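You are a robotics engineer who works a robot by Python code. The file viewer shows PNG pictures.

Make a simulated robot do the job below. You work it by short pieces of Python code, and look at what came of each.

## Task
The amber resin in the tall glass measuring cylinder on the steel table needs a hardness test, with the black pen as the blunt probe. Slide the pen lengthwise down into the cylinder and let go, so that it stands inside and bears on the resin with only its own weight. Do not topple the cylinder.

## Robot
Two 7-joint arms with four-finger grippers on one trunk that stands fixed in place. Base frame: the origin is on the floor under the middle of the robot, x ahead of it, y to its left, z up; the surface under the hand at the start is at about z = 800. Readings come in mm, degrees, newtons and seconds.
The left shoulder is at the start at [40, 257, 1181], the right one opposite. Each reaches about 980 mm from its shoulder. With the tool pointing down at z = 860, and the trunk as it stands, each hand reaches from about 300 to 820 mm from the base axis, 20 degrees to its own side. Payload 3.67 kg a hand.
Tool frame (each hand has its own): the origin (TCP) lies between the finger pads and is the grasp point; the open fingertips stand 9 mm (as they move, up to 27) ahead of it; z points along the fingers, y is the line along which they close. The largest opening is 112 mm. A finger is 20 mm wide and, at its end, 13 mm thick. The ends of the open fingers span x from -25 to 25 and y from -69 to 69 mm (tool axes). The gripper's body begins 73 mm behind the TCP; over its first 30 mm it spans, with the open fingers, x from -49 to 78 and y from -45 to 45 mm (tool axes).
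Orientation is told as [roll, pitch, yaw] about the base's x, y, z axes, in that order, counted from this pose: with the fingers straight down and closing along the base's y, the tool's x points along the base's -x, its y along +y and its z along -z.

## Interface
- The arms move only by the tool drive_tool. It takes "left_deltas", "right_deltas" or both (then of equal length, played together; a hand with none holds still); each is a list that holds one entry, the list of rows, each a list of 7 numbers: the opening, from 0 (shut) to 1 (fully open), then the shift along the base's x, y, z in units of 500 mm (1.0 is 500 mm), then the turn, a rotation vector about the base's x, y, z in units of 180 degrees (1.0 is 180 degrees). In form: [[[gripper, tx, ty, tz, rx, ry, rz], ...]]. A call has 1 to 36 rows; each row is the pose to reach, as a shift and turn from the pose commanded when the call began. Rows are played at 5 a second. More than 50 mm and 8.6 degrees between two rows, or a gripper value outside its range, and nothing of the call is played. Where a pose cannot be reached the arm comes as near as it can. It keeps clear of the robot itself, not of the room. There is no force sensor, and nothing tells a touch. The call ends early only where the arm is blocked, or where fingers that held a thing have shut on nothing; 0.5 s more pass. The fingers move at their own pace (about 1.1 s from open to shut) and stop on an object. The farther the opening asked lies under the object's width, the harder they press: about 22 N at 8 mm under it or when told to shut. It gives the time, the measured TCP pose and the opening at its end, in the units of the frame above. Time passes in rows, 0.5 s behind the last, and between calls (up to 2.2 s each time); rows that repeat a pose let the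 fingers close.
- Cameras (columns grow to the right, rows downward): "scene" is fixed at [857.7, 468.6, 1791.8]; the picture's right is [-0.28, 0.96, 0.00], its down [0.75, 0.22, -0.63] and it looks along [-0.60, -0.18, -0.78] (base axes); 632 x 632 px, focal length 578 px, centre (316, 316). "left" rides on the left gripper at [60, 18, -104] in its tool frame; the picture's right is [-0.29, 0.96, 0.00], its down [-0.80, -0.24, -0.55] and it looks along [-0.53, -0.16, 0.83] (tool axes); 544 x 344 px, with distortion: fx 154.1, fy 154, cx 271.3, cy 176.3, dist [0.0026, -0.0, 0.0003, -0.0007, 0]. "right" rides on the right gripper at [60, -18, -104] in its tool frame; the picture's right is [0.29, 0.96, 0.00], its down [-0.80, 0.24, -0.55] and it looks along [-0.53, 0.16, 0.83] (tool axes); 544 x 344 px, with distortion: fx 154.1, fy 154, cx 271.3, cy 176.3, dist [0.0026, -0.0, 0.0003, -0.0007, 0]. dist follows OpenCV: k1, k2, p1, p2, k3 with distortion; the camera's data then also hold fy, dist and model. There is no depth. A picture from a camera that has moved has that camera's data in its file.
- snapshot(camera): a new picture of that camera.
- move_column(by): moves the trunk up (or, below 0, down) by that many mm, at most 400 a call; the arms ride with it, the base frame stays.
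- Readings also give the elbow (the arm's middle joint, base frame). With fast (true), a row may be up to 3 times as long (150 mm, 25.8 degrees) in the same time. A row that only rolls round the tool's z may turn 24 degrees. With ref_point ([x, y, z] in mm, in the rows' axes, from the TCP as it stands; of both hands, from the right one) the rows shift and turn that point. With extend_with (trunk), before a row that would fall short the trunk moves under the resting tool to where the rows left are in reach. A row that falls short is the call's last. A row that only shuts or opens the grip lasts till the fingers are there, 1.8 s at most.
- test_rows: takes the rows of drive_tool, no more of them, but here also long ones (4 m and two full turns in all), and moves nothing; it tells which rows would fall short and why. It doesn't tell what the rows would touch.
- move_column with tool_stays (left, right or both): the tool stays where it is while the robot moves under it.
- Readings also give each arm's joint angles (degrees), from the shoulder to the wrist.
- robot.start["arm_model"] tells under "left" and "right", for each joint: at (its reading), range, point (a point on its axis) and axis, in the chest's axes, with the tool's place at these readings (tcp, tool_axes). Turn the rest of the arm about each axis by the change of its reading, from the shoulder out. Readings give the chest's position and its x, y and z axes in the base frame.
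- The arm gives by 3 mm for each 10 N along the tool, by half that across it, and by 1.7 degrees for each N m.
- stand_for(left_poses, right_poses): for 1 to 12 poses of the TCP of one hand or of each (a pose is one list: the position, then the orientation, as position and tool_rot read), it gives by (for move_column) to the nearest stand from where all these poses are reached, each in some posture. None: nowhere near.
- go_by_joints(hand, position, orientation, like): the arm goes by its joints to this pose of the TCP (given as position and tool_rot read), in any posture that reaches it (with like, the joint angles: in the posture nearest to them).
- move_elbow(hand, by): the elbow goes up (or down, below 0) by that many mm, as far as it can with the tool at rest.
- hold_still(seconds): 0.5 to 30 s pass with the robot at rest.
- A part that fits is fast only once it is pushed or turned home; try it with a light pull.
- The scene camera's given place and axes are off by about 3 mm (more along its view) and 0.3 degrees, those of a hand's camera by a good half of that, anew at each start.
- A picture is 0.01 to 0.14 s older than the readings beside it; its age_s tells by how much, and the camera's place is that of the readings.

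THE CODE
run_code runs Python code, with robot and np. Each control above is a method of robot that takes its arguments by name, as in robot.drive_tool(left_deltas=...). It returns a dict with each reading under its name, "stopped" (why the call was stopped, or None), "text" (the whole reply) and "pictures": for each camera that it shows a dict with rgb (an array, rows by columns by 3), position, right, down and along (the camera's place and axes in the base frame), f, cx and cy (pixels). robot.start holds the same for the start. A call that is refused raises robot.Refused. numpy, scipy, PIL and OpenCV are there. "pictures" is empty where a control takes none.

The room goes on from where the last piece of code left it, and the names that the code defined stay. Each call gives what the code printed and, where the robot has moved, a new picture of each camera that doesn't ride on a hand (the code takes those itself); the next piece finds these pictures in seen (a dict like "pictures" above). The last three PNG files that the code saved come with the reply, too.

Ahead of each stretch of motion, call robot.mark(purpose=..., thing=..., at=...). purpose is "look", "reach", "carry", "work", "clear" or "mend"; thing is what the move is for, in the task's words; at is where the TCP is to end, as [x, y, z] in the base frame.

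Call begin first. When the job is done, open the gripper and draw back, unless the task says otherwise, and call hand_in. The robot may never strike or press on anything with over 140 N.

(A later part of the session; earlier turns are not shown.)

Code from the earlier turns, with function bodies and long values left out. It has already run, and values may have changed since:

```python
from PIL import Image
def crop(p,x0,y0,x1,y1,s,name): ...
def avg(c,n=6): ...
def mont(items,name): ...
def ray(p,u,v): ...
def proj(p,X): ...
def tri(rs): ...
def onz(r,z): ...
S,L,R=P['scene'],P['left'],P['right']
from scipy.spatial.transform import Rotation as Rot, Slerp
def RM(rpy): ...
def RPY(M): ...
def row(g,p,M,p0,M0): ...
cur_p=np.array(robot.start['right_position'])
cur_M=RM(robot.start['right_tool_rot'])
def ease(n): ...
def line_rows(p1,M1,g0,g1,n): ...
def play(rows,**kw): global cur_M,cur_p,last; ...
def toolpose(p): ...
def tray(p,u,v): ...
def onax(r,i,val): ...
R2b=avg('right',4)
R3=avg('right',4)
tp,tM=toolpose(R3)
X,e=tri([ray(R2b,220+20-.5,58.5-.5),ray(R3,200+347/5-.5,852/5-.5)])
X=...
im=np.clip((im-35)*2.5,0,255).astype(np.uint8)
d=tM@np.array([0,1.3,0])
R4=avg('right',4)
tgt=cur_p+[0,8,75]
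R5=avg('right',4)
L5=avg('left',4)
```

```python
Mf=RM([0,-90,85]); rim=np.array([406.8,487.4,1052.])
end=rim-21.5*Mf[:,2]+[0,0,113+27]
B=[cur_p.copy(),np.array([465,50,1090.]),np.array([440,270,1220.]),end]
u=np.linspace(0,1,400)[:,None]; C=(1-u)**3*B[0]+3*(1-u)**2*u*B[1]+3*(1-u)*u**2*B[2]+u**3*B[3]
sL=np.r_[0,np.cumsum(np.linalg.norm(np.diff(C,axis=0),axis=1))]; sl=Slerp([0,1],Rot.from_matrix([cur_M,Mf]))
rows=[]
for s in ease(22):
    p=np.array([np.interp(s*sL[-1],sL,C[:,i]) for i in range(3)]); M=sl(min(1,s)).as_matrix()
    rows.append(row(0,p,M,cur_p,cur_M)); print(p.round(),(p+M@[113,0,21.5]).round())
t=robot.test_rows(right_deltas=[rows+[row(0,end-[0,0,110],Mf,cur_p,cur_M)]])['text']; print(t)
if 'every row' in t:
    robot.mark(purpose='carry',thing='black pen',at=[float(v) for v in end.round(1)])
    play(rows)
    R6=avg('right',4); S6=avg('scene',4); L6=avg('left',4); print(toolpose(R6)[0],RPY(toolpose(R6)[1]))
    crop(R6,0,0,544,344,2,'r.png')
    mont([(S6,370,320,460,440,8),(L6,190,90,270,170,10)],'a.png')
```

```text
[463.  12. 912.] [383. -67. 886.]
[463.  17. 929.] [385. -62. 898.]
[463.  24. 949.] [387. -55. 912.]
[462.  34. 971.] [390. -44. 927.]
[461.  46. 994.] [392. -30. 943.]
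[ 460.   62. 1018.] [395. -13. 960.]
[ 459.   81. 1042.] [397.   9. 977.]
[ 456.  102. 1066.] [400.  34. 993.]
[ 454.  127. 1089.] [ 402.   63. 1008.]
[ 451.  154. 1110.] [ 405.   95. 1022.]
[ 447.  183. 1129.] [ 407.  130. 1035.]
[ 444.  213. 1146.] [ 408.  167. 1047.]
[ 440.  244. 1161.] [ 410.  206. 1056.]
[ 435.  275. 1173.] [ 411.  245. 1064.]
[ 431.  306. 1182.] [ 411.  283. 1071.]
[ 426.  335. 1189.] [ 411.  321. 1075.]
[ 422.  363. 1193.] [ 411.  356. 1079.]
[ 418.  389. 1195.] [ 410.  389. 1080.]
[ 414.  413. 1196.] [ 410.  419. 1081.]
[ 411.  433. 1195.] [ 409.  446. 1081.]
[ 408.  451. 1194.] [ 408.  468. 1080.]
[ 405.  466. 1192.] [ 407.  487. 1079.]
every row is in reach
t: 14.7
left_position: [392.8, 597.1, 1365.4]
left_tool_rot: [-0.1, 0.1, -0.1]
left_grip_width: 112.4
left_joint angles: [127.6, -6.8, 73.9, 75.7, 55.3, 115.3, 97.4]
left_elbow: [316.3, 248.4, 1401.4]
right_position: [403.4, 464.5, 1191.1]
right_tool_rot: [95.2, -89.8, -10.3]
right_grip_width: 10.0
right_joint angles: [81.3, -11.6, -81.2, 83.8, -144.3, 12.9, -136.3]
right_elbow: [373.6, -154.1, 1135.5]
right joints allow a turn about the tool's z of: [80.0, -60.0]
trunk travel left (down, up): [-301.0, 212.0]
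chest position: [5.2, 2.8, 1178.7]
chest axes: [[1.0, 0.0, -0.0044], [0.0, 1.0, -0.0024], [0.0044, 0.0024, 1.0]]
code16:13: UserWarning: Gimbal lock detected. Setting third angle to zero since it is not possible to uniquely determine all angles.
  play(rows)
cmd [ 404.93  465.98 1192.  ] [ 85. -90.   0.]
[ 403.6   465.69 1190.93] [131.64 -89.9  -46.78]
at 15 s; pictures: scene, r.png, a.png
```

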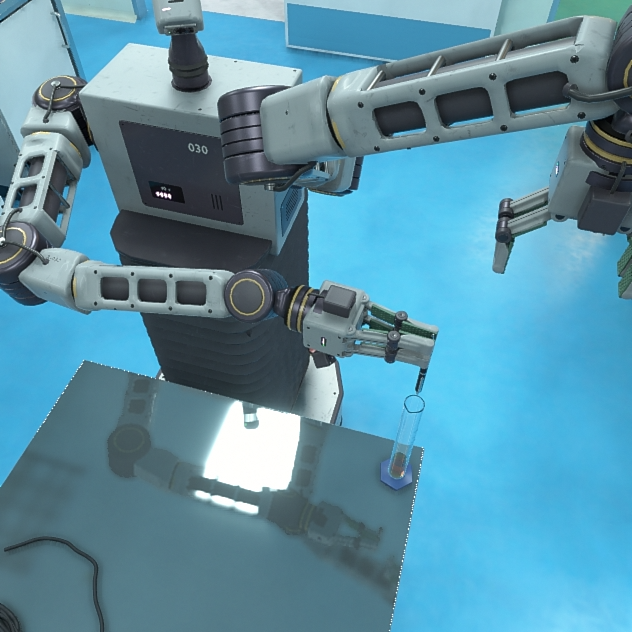

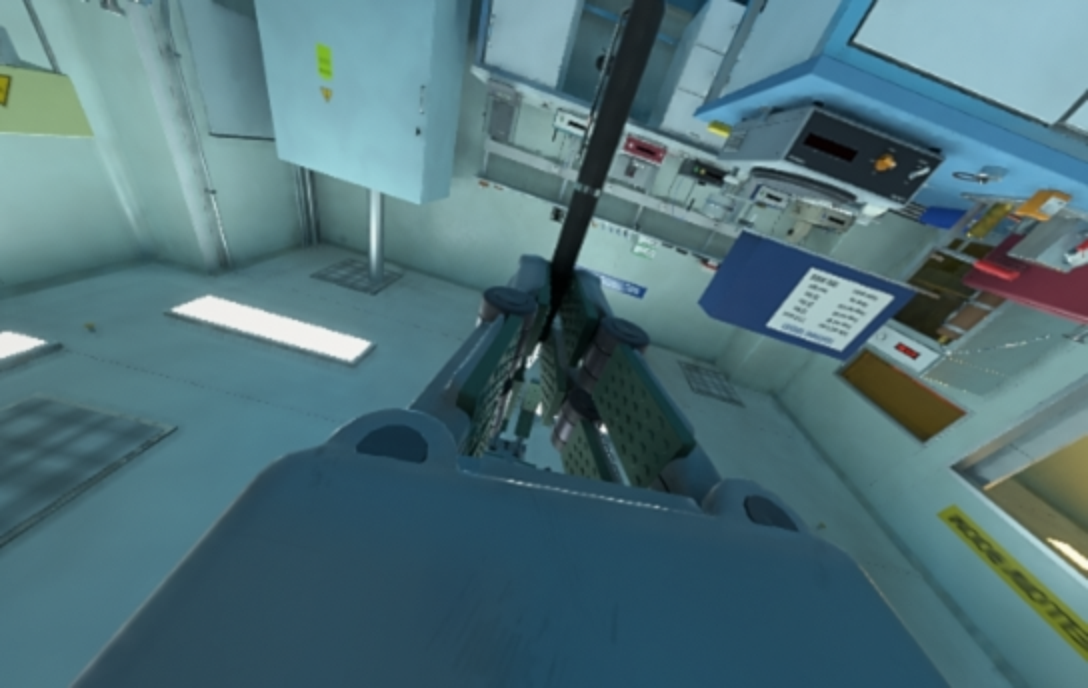

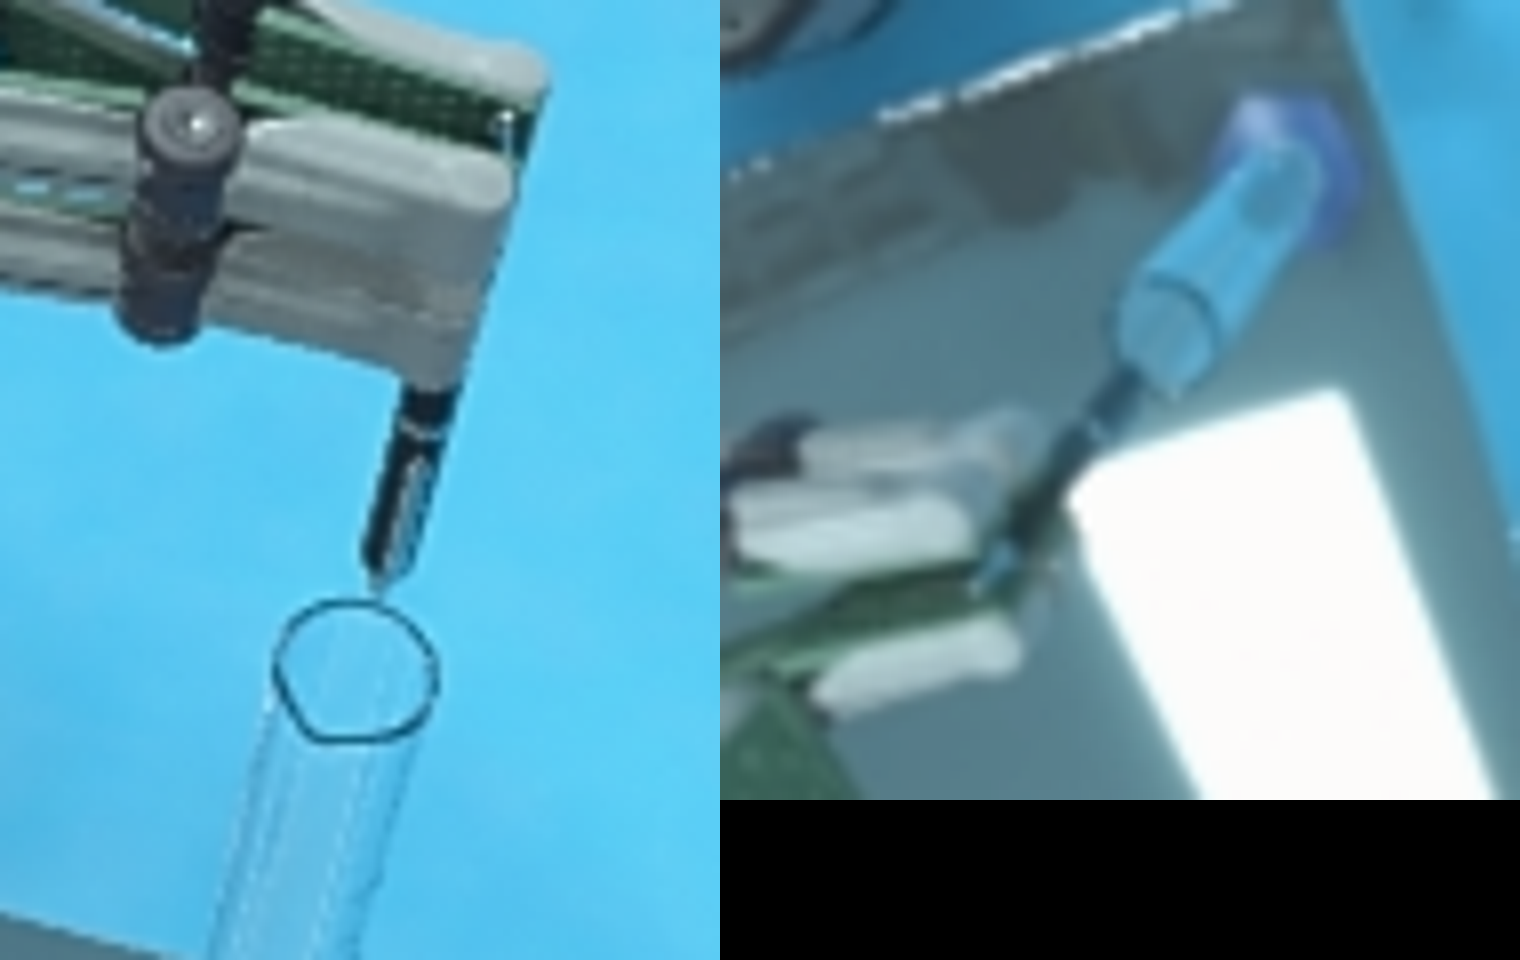

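```python
import warnings; warnings.filterwarnings('ignore')
from PIL import ImageDraw
tp,tM=toolpose(R6)
sc=lambda X,Y:ray(S6,370+X/8,320+Y/8)
lc=lambda X,Y:ray(L6,190+(X-720)/10-.5,90+Y/10-.5)
rimm,e=tri([sc(356,670),lc(1166,335)]); print('rim',rimm,e)
for k,a,b,x in [('tip',(508,112),(982,592),-30),('ring',(424,431),(1095,430),53)]:
    print(k,tri([sc(*a),lc(*b)]),tp+tM@[x,0,21.5])
print('btn scene',onz(sc(378,598),tp[2]-113),tp+tM@[113,0,21.5])
print('scene on z: rim',onz(sc(356,670),1052),'ring',onz(sc(424,425),tp[2]-53),'tip',onz(sc(508,112),tp[2]+30))
print('left on z: rim',onz(lc(1166,335),1052),'ring',onz(lc(1095,430),tp[2]-53),'tip',onz(lc(982,592),tp[2]+30))
def over(p,box,s,pts,off):
    x0,y0,x1,y1=box; im=Image.fromarray(p['rgb']).crop(box).resize(((x1-x0)*s,(y1-y0)*s),Image.BICUBIC); D=ImageDraw.Draw(im)
    for X,c in pts:
        for q in (proj(p,X)+off-[x0,y0])*s: D.ellipse([q[0]-2,q[1]-2,q[0]+2,q[1]+2],fill=c)
    return im
a=np.linspace(0,2*np.pi,24); circ=rim+15*np.stack([np.cos(a),np.sin(a),0*a],1)
pen=np.array([tp+tM@[x,0,21.5] for x in (-30,-12,25,53,100,113,139)])
over(S6,(395,325,445,420),12,[(circ,'red'),(rim,'red'),(pen,'yellow')],0).save('a.png')
over(L6,(205,105,255,160),20,[(circ,'red'),(rim,'red'),(pen,'yellow')],.5).save('b.png')
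```

```text
rim [ 407.   487.8 1053.5] [1.9, 1.9]
tip (array([ 407. ,  489.3, 1222.1]), [2.8, 2.8]) [ 405.56  487.07 1220.95]
ring (array([ 406.9,  488.5, 1133.4]), [1.7, 1.7]) [ 405.46  487.17 1137.95]
btn scene [ 405.3  486.6 1077.9] [ 405.38  487.25 1077.95]
scene on z: rim [ 405.1  486.1 1052. ] ring [ 407.9  486.6 1137.9] tip [ 404.3  487.  1220.9]
left on z: rim [ 407.9  489.1 1052. ] ring [ 406.5  491.9 1137.9] tip [ 408.3  491.5 1220.9]
at 15 s; pictures: a.png, b.png
```

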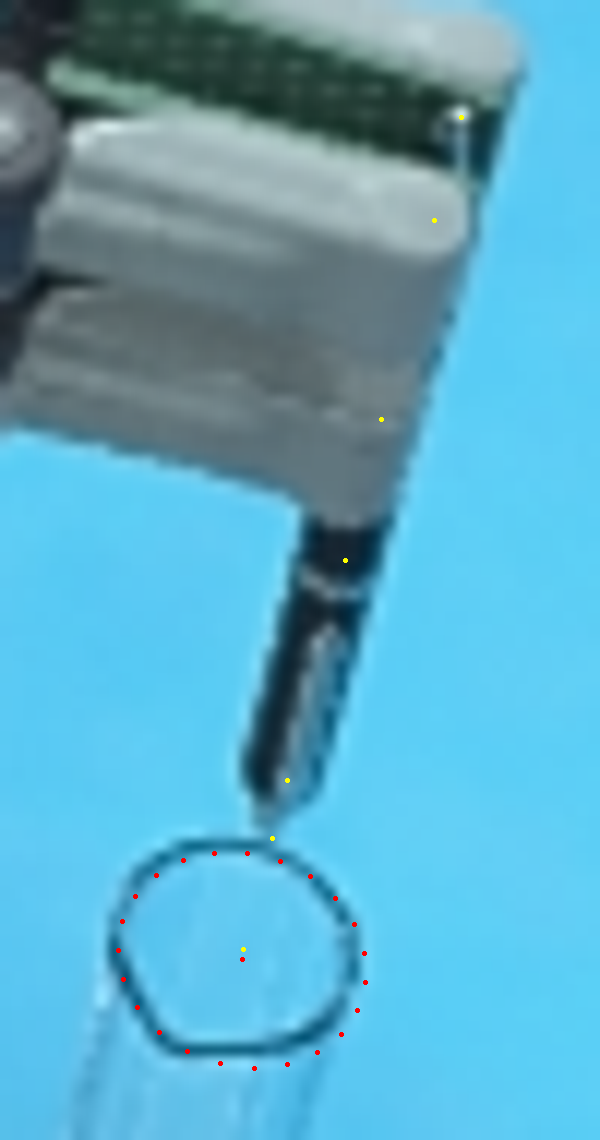

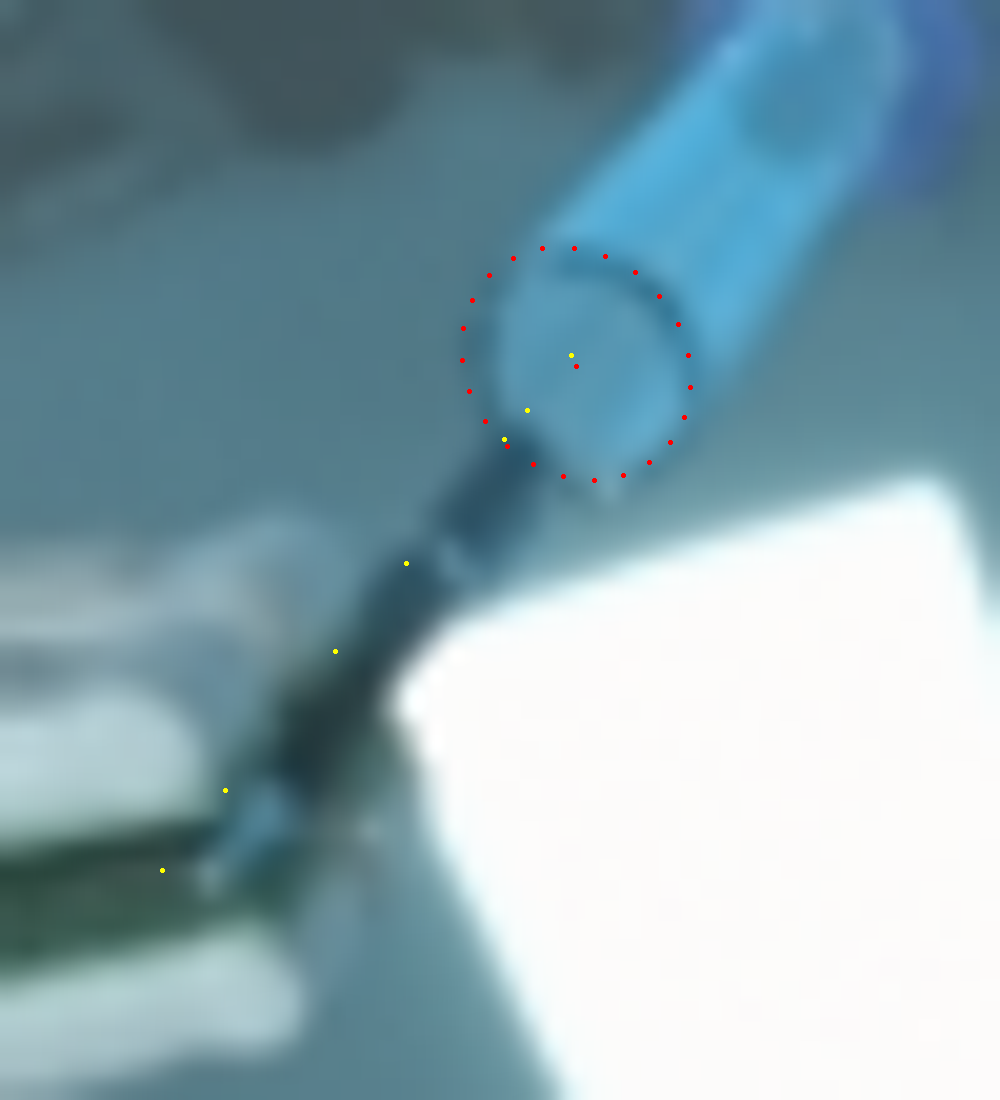

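```python
tgt=cur_p+[-0.3,-0.7,0]; tgt[2]=1086
rows=line_rows(tgt,Mf,0,0,11)
t=robot.test_rows(right_deltas=[rows])['text']; print(t)
if 'every row' in t:
    robot.mark(purpose='carry',thing='black pen',at=[float(v) for v in tgt.round(1)])
    play(rows)
    R7=avg('right',4); S7=avg('scene',4); L7=avg('left',4); print(toolpose(R7)[0],toolpose(R7)[1].T)
    mont([(R7,200,0,380,240,4)],'r.png')
    mont([(S7,365,360,455,500,7),(L7,200,90,270,160,10)],'a.png')
```

```text
every row is in reach
t: 17.4
left_position: [392.9, 597.4, 1365.2]
left_tool_rot: [-0.1, 0.1, -0.1]
left_grip_width: 112.4
left_joint angles: [127.6, -6.7, 74.0, 75.7, 55.3, 115.3, 97.4]
left_elbow: [316.3, 248.4, 1401.4]
right_position: [405.8, 463.3, 1086.8]
right_tool_rot: [67.5, -89.9, 17.3]
right_grip_width: 10.0
right_joint angles: [67.0, -11.1, -83.2, 82.1, -151.0, 9.1, -143.6]
right_elbow: [352.6, -155.8, 1053.6]
right joints allow a turn about the tool's z of: [80.0, -40.0]
trunk travel left (down, up): [-301.0, 212.0]
chest position: [5.2, 2.9, 1178.7]
chest axes: [[1.0, 0.0, -0.0043], [0.0, 1.0, -0.0025], [0.0043, 0.0025, 1.0]]
cmd [ 404.63  465.28 1086.  ] [ 85. -90.   0.]
[ 404.55  463.79 1086.08] [[-0.   -0.   -1.  ]
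 [-1.    0.09  0.  ]
 [ 0.09  1.   -0.  ]]
at 17 s; pictures: scene, r.png, a.png
```

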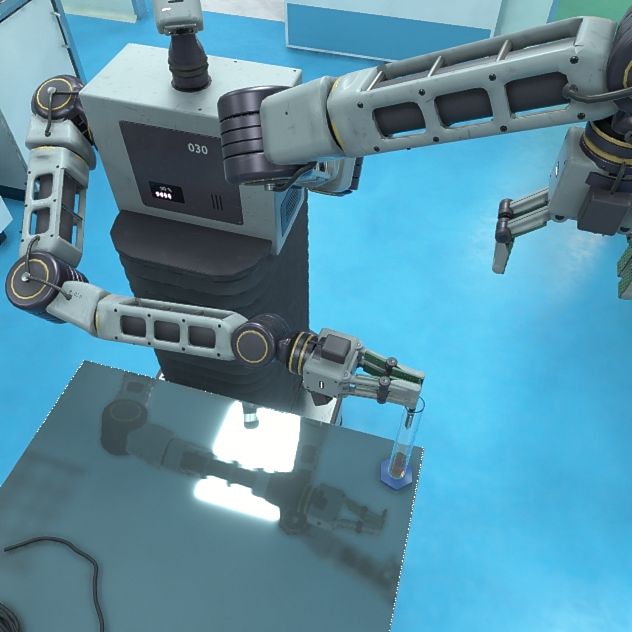

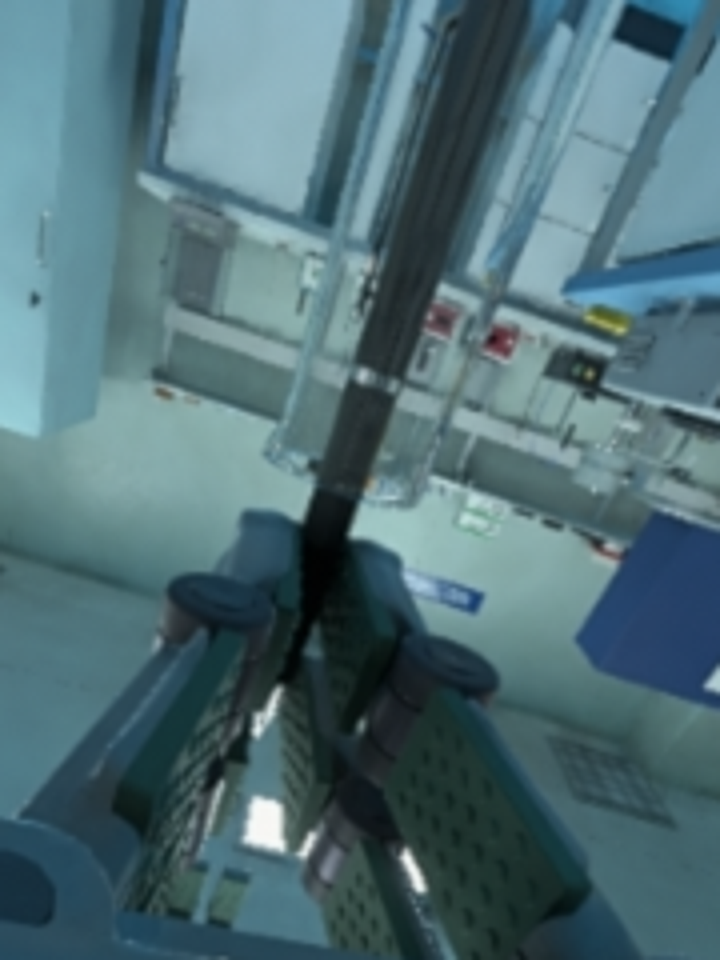

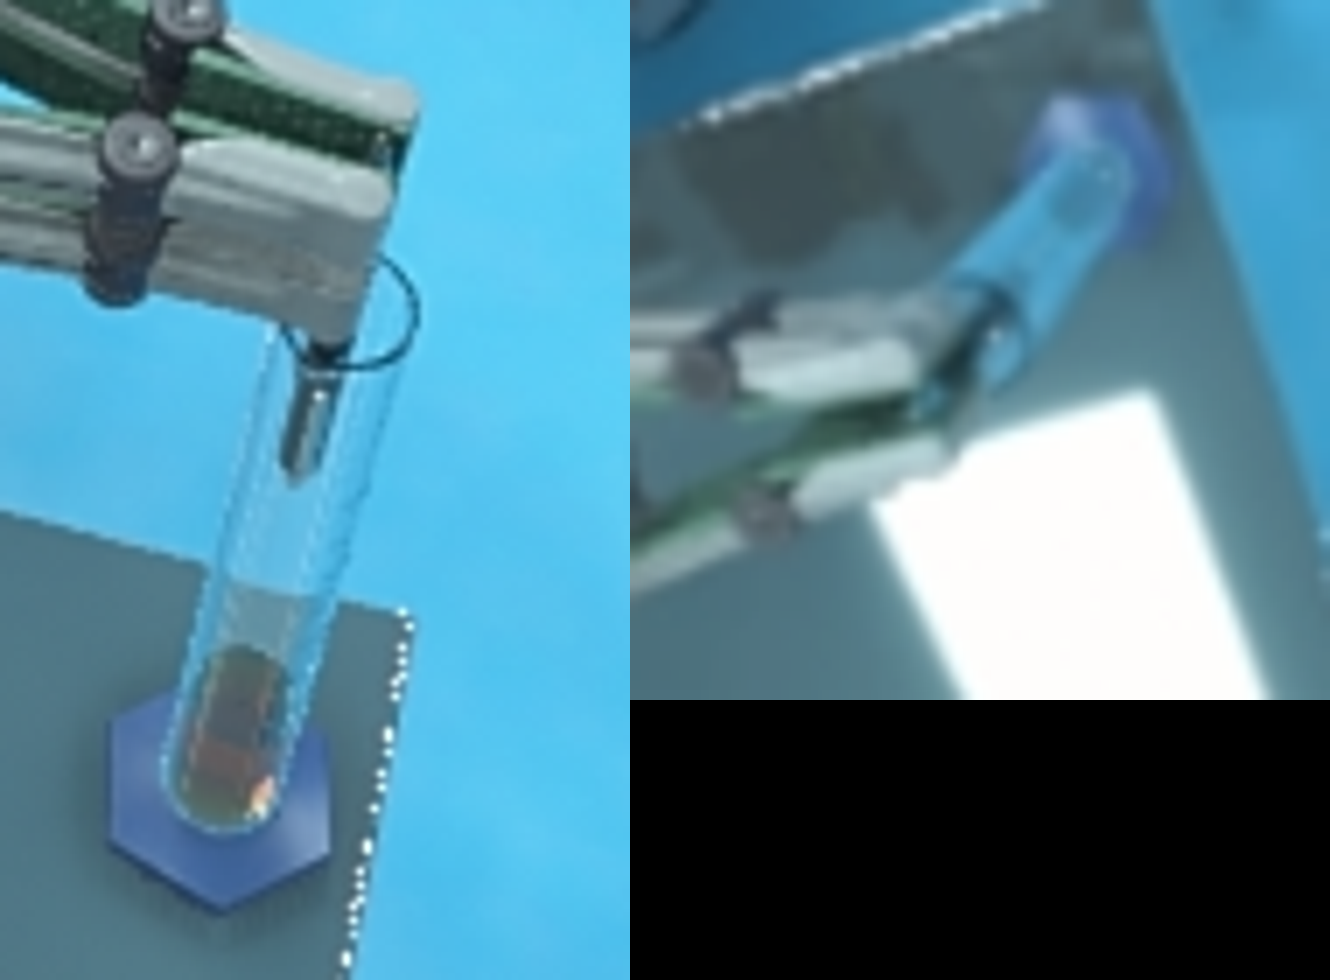

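```python
robot.mark(purpose='clear',thing='black pen',at=[float(v) for v in cur_p.round(1)])
play([row(0.3,cur_p,cur_M,cur_p,cur_M)])
R8=avg('right',4); S8=avg('scene',4); L8=avg('left',4)
mont([(R8,200,0,380,240,4)],'r.png')
mont([(S8,365,360,455,500,7),(L8,200,90,270,160,10)],'a.png')
```

```text
t: 18.1
left_position: [392.8, 597.5, 1365.3]
left_tool_rot: [-0.1, 0.1, -0.1]
left_grip_width: 112.4
left_joint angles: [127.6, -6.7, 74.0, 75.7, 55.3, 115.3, 97.4]
left_elbow: [316.3, 248.4, 1401.4]
right_position: [405.7, 463.0, 1086.3]
right_tool_rot: [63.4, -89.8, 21.5]
right_grip_width: 33.8
right_joint angles: [67.0, -11.1, -83.3, 82.2, -151.1, 9.1, -143.4]
right_elbow: [352.6, -155.8, 1053.6]
right joints allow a turn about the tool's z of: [80.0, -40.0]
trunk travel left (down, up): [-301.0, 212.0]
chest position: [5.2, 2.9, 1178.7]
chest axes: [[1.0, 0.0, -0.0043], [0.0, 1.0, -0.0025], [0.0043, 0.0025, 1.0]]
cmd [ 404.63  465.28 1086.  ] [ 85. -90.   0.]
at 18 s; pictures: scene, r.png, a.png
```

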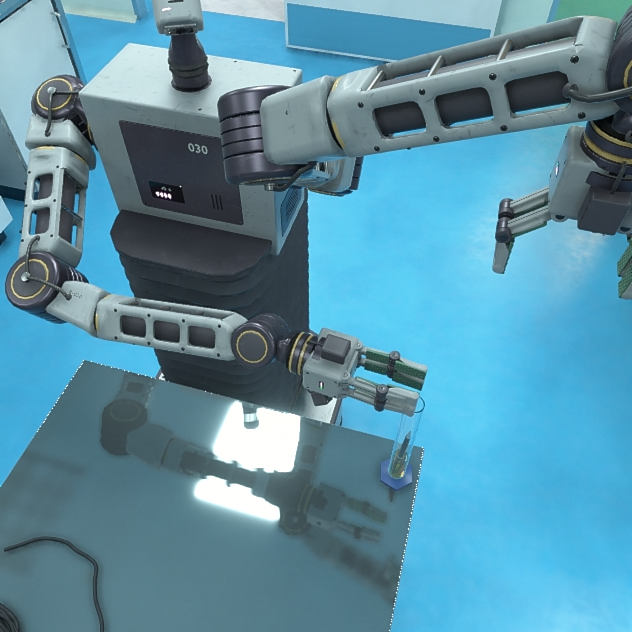

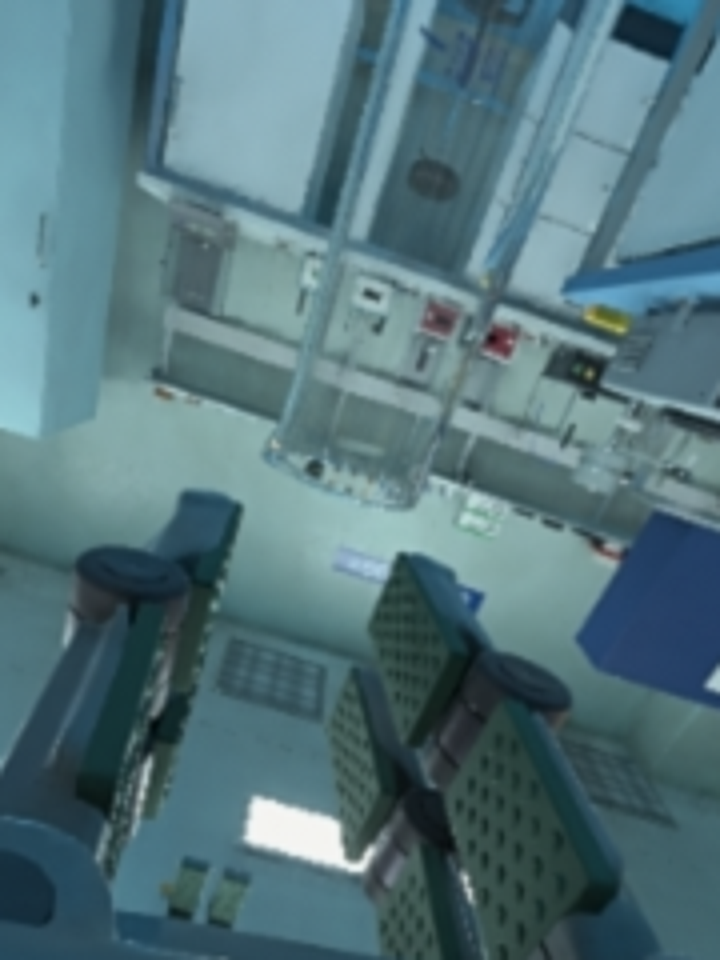

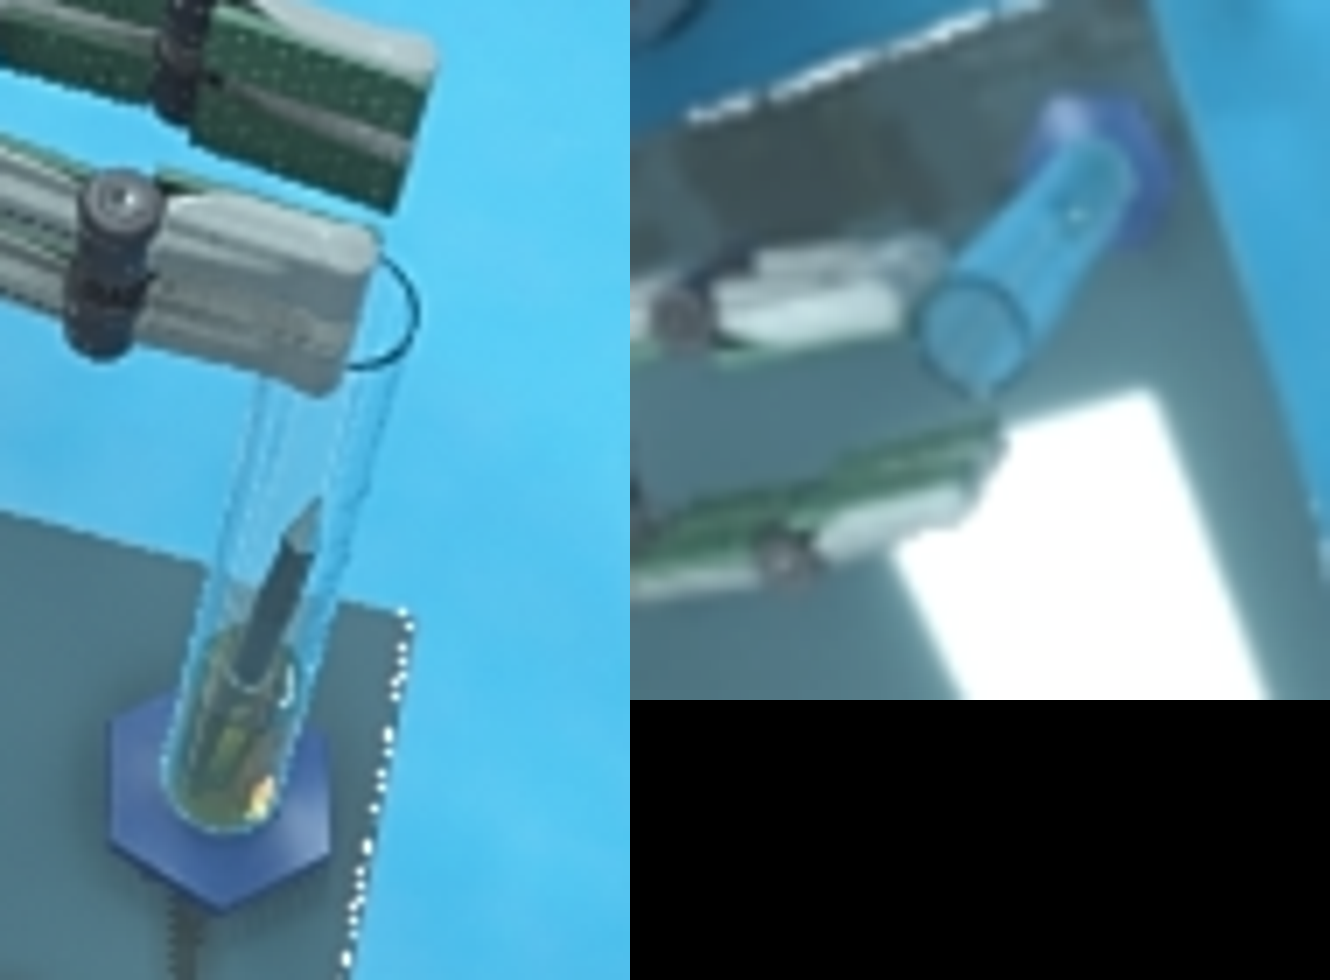

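```python
tgt=cur_p+[15,-150,60]
rows=[row(0.3+0.7*s,cur_p+np.array([15*s,-150*s,60*(1-(1-s)**2)]),cur_M,cur_p,cur_M) for s in np.clip(ease(7),0,1)]
t=robot.test_rows(right_deltas=[rows])['text']; print(t)
if 'every row' in t:
    robot.mark(purpose='clear',thing='measuring cylinder',at=[float(v) for v in tgt.round(1)])
    play(rows)
    S9=avg('scene',4); R9=avg('right',4)
    mont([(S,370,385,440,495,8),(S9,370,385,440,495,8)],'a.png')
    o,d=ray(S8,365+319/7,360+496/7)
    for x in (395,405,415): print(o+d*(x-o[0])/d[0])
```

```text
every row is in reach
t: 20.0
left_position: [392.8, 597.3, 1365.3]
left_tool_rot: [-0.1, 0.1, -0.1]
left_grip_width: 112.4
left_joint angles: [127.6, -6.6, 74.0, 75.6, 55.3, 115.3, 97.4]
left_elbow: [311.2, 248.4, 1404.4]
right_position: [418.4, 313.4, 1146.5]
right_tool_rot: [92.7, -89.6, -7.9]
right_grip_width: 111.6
right_joint angles: [75.0, 13.0, -81.6, 107.6, -143.5, 11.7, -139.6]
right_elbow: [381.6, -304.8, 1096.0]
right joints allow a turn about the tool's z of: [180.0, -50.0]
trunk travel left (down, up): [-301.0, 212.0]
chest position: [4.8, 2.0, 1180.0]
chest axes: [[1.0, 0.0, -0.0044], [0.0, 1.0, -0.0015], [0.0044, 0.0015, 1.0]]
cmd [ 419.63  315.28 1146.  ] [ 85. -90.   0.]
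[395.   491.35 951.98]
[405.   490.86 970.13]
[415.   490.37 988.28]
at 20 s; pictures: scene, a.png
```

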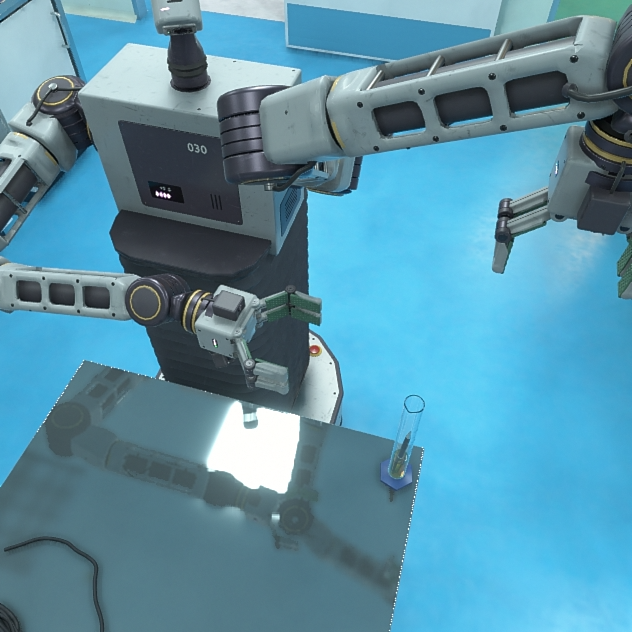

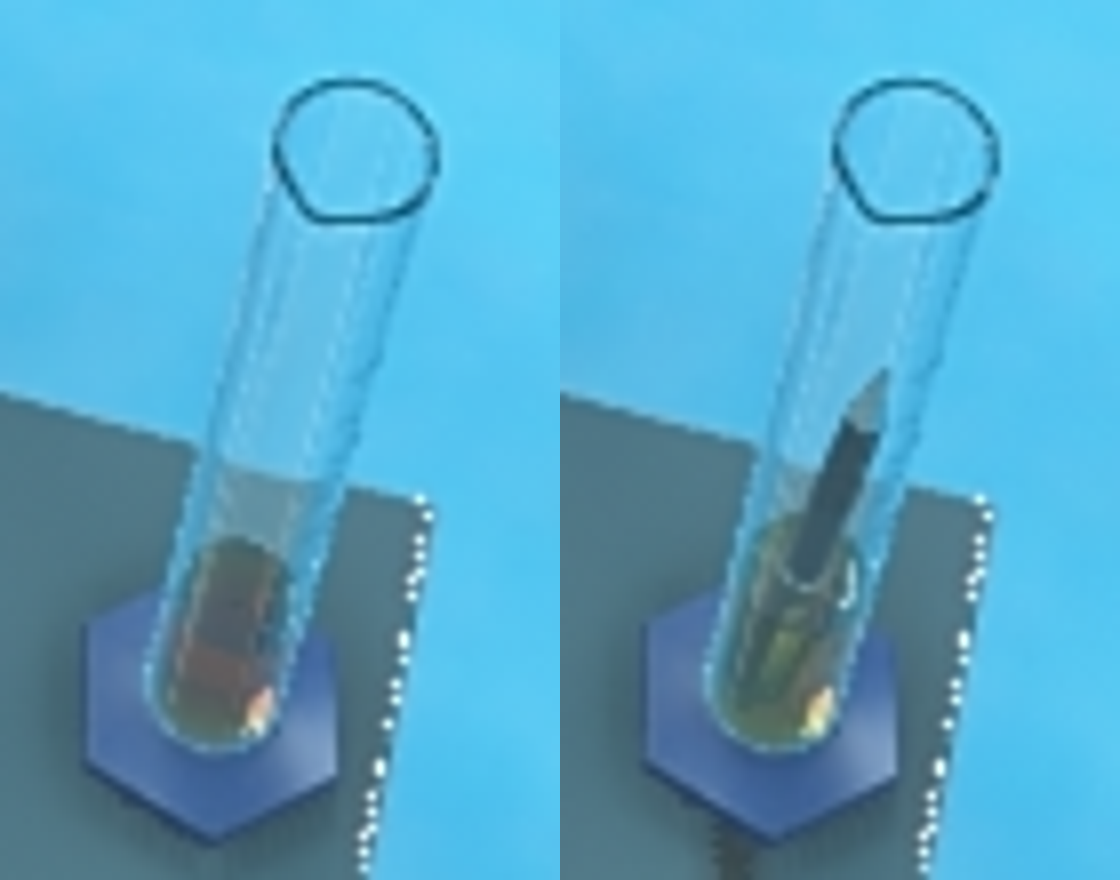

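```python
L9=avg('left',4)
pts=np.array([[395,491.3,1600-952],[400,488,1600-900],[405,485,1600-860]])
A=over(S9,(365,420,435,520),8,[(pts,'red')],0); Bm=over(L9,(215,80,275,140),13,[],.5)
M=Image.new('RGB',(A.width+Bm.width,800)); M.paste(A,(0,0)); M.paste(Bm,(A.width,0)); M.save('a.png')
```

```text
at 20 s; pictures: a.png
```

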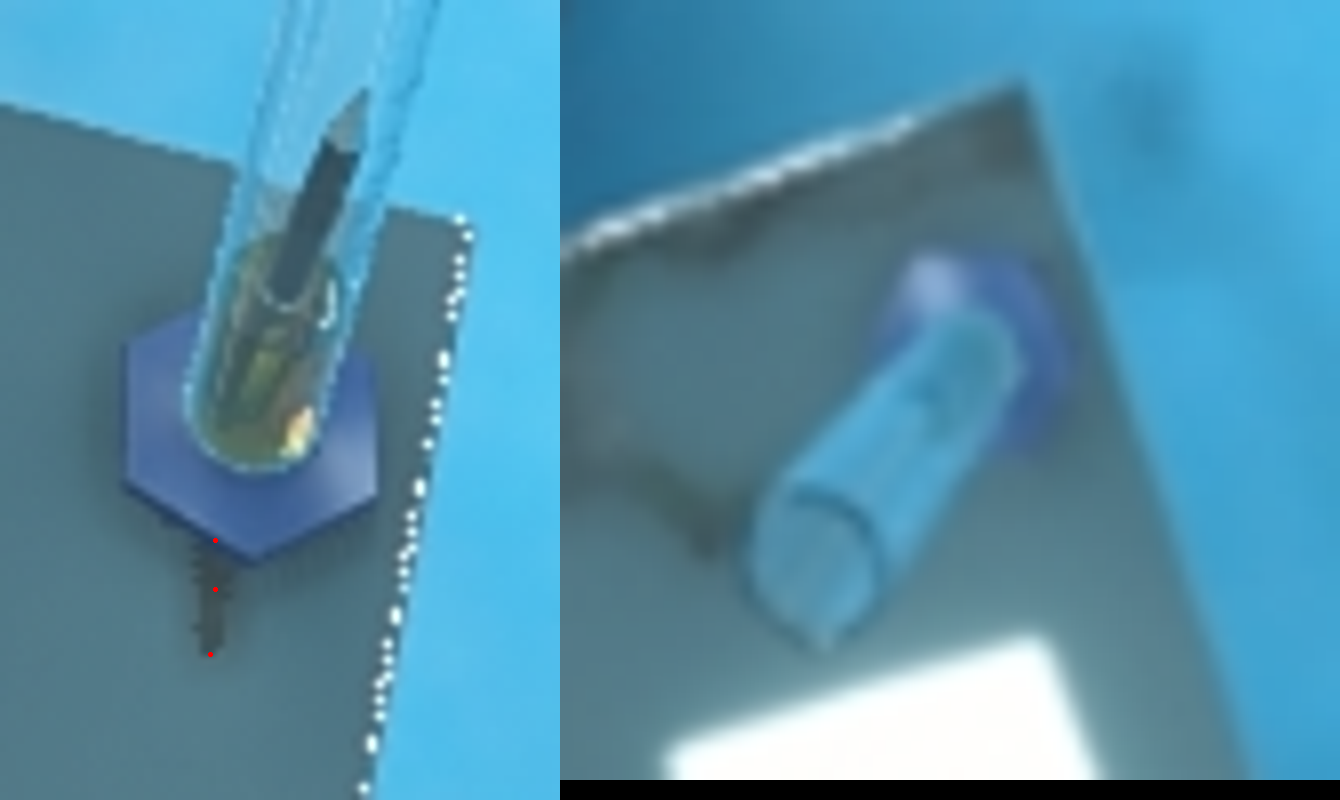

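Request:
hand_in()

```text
Handed in.
```

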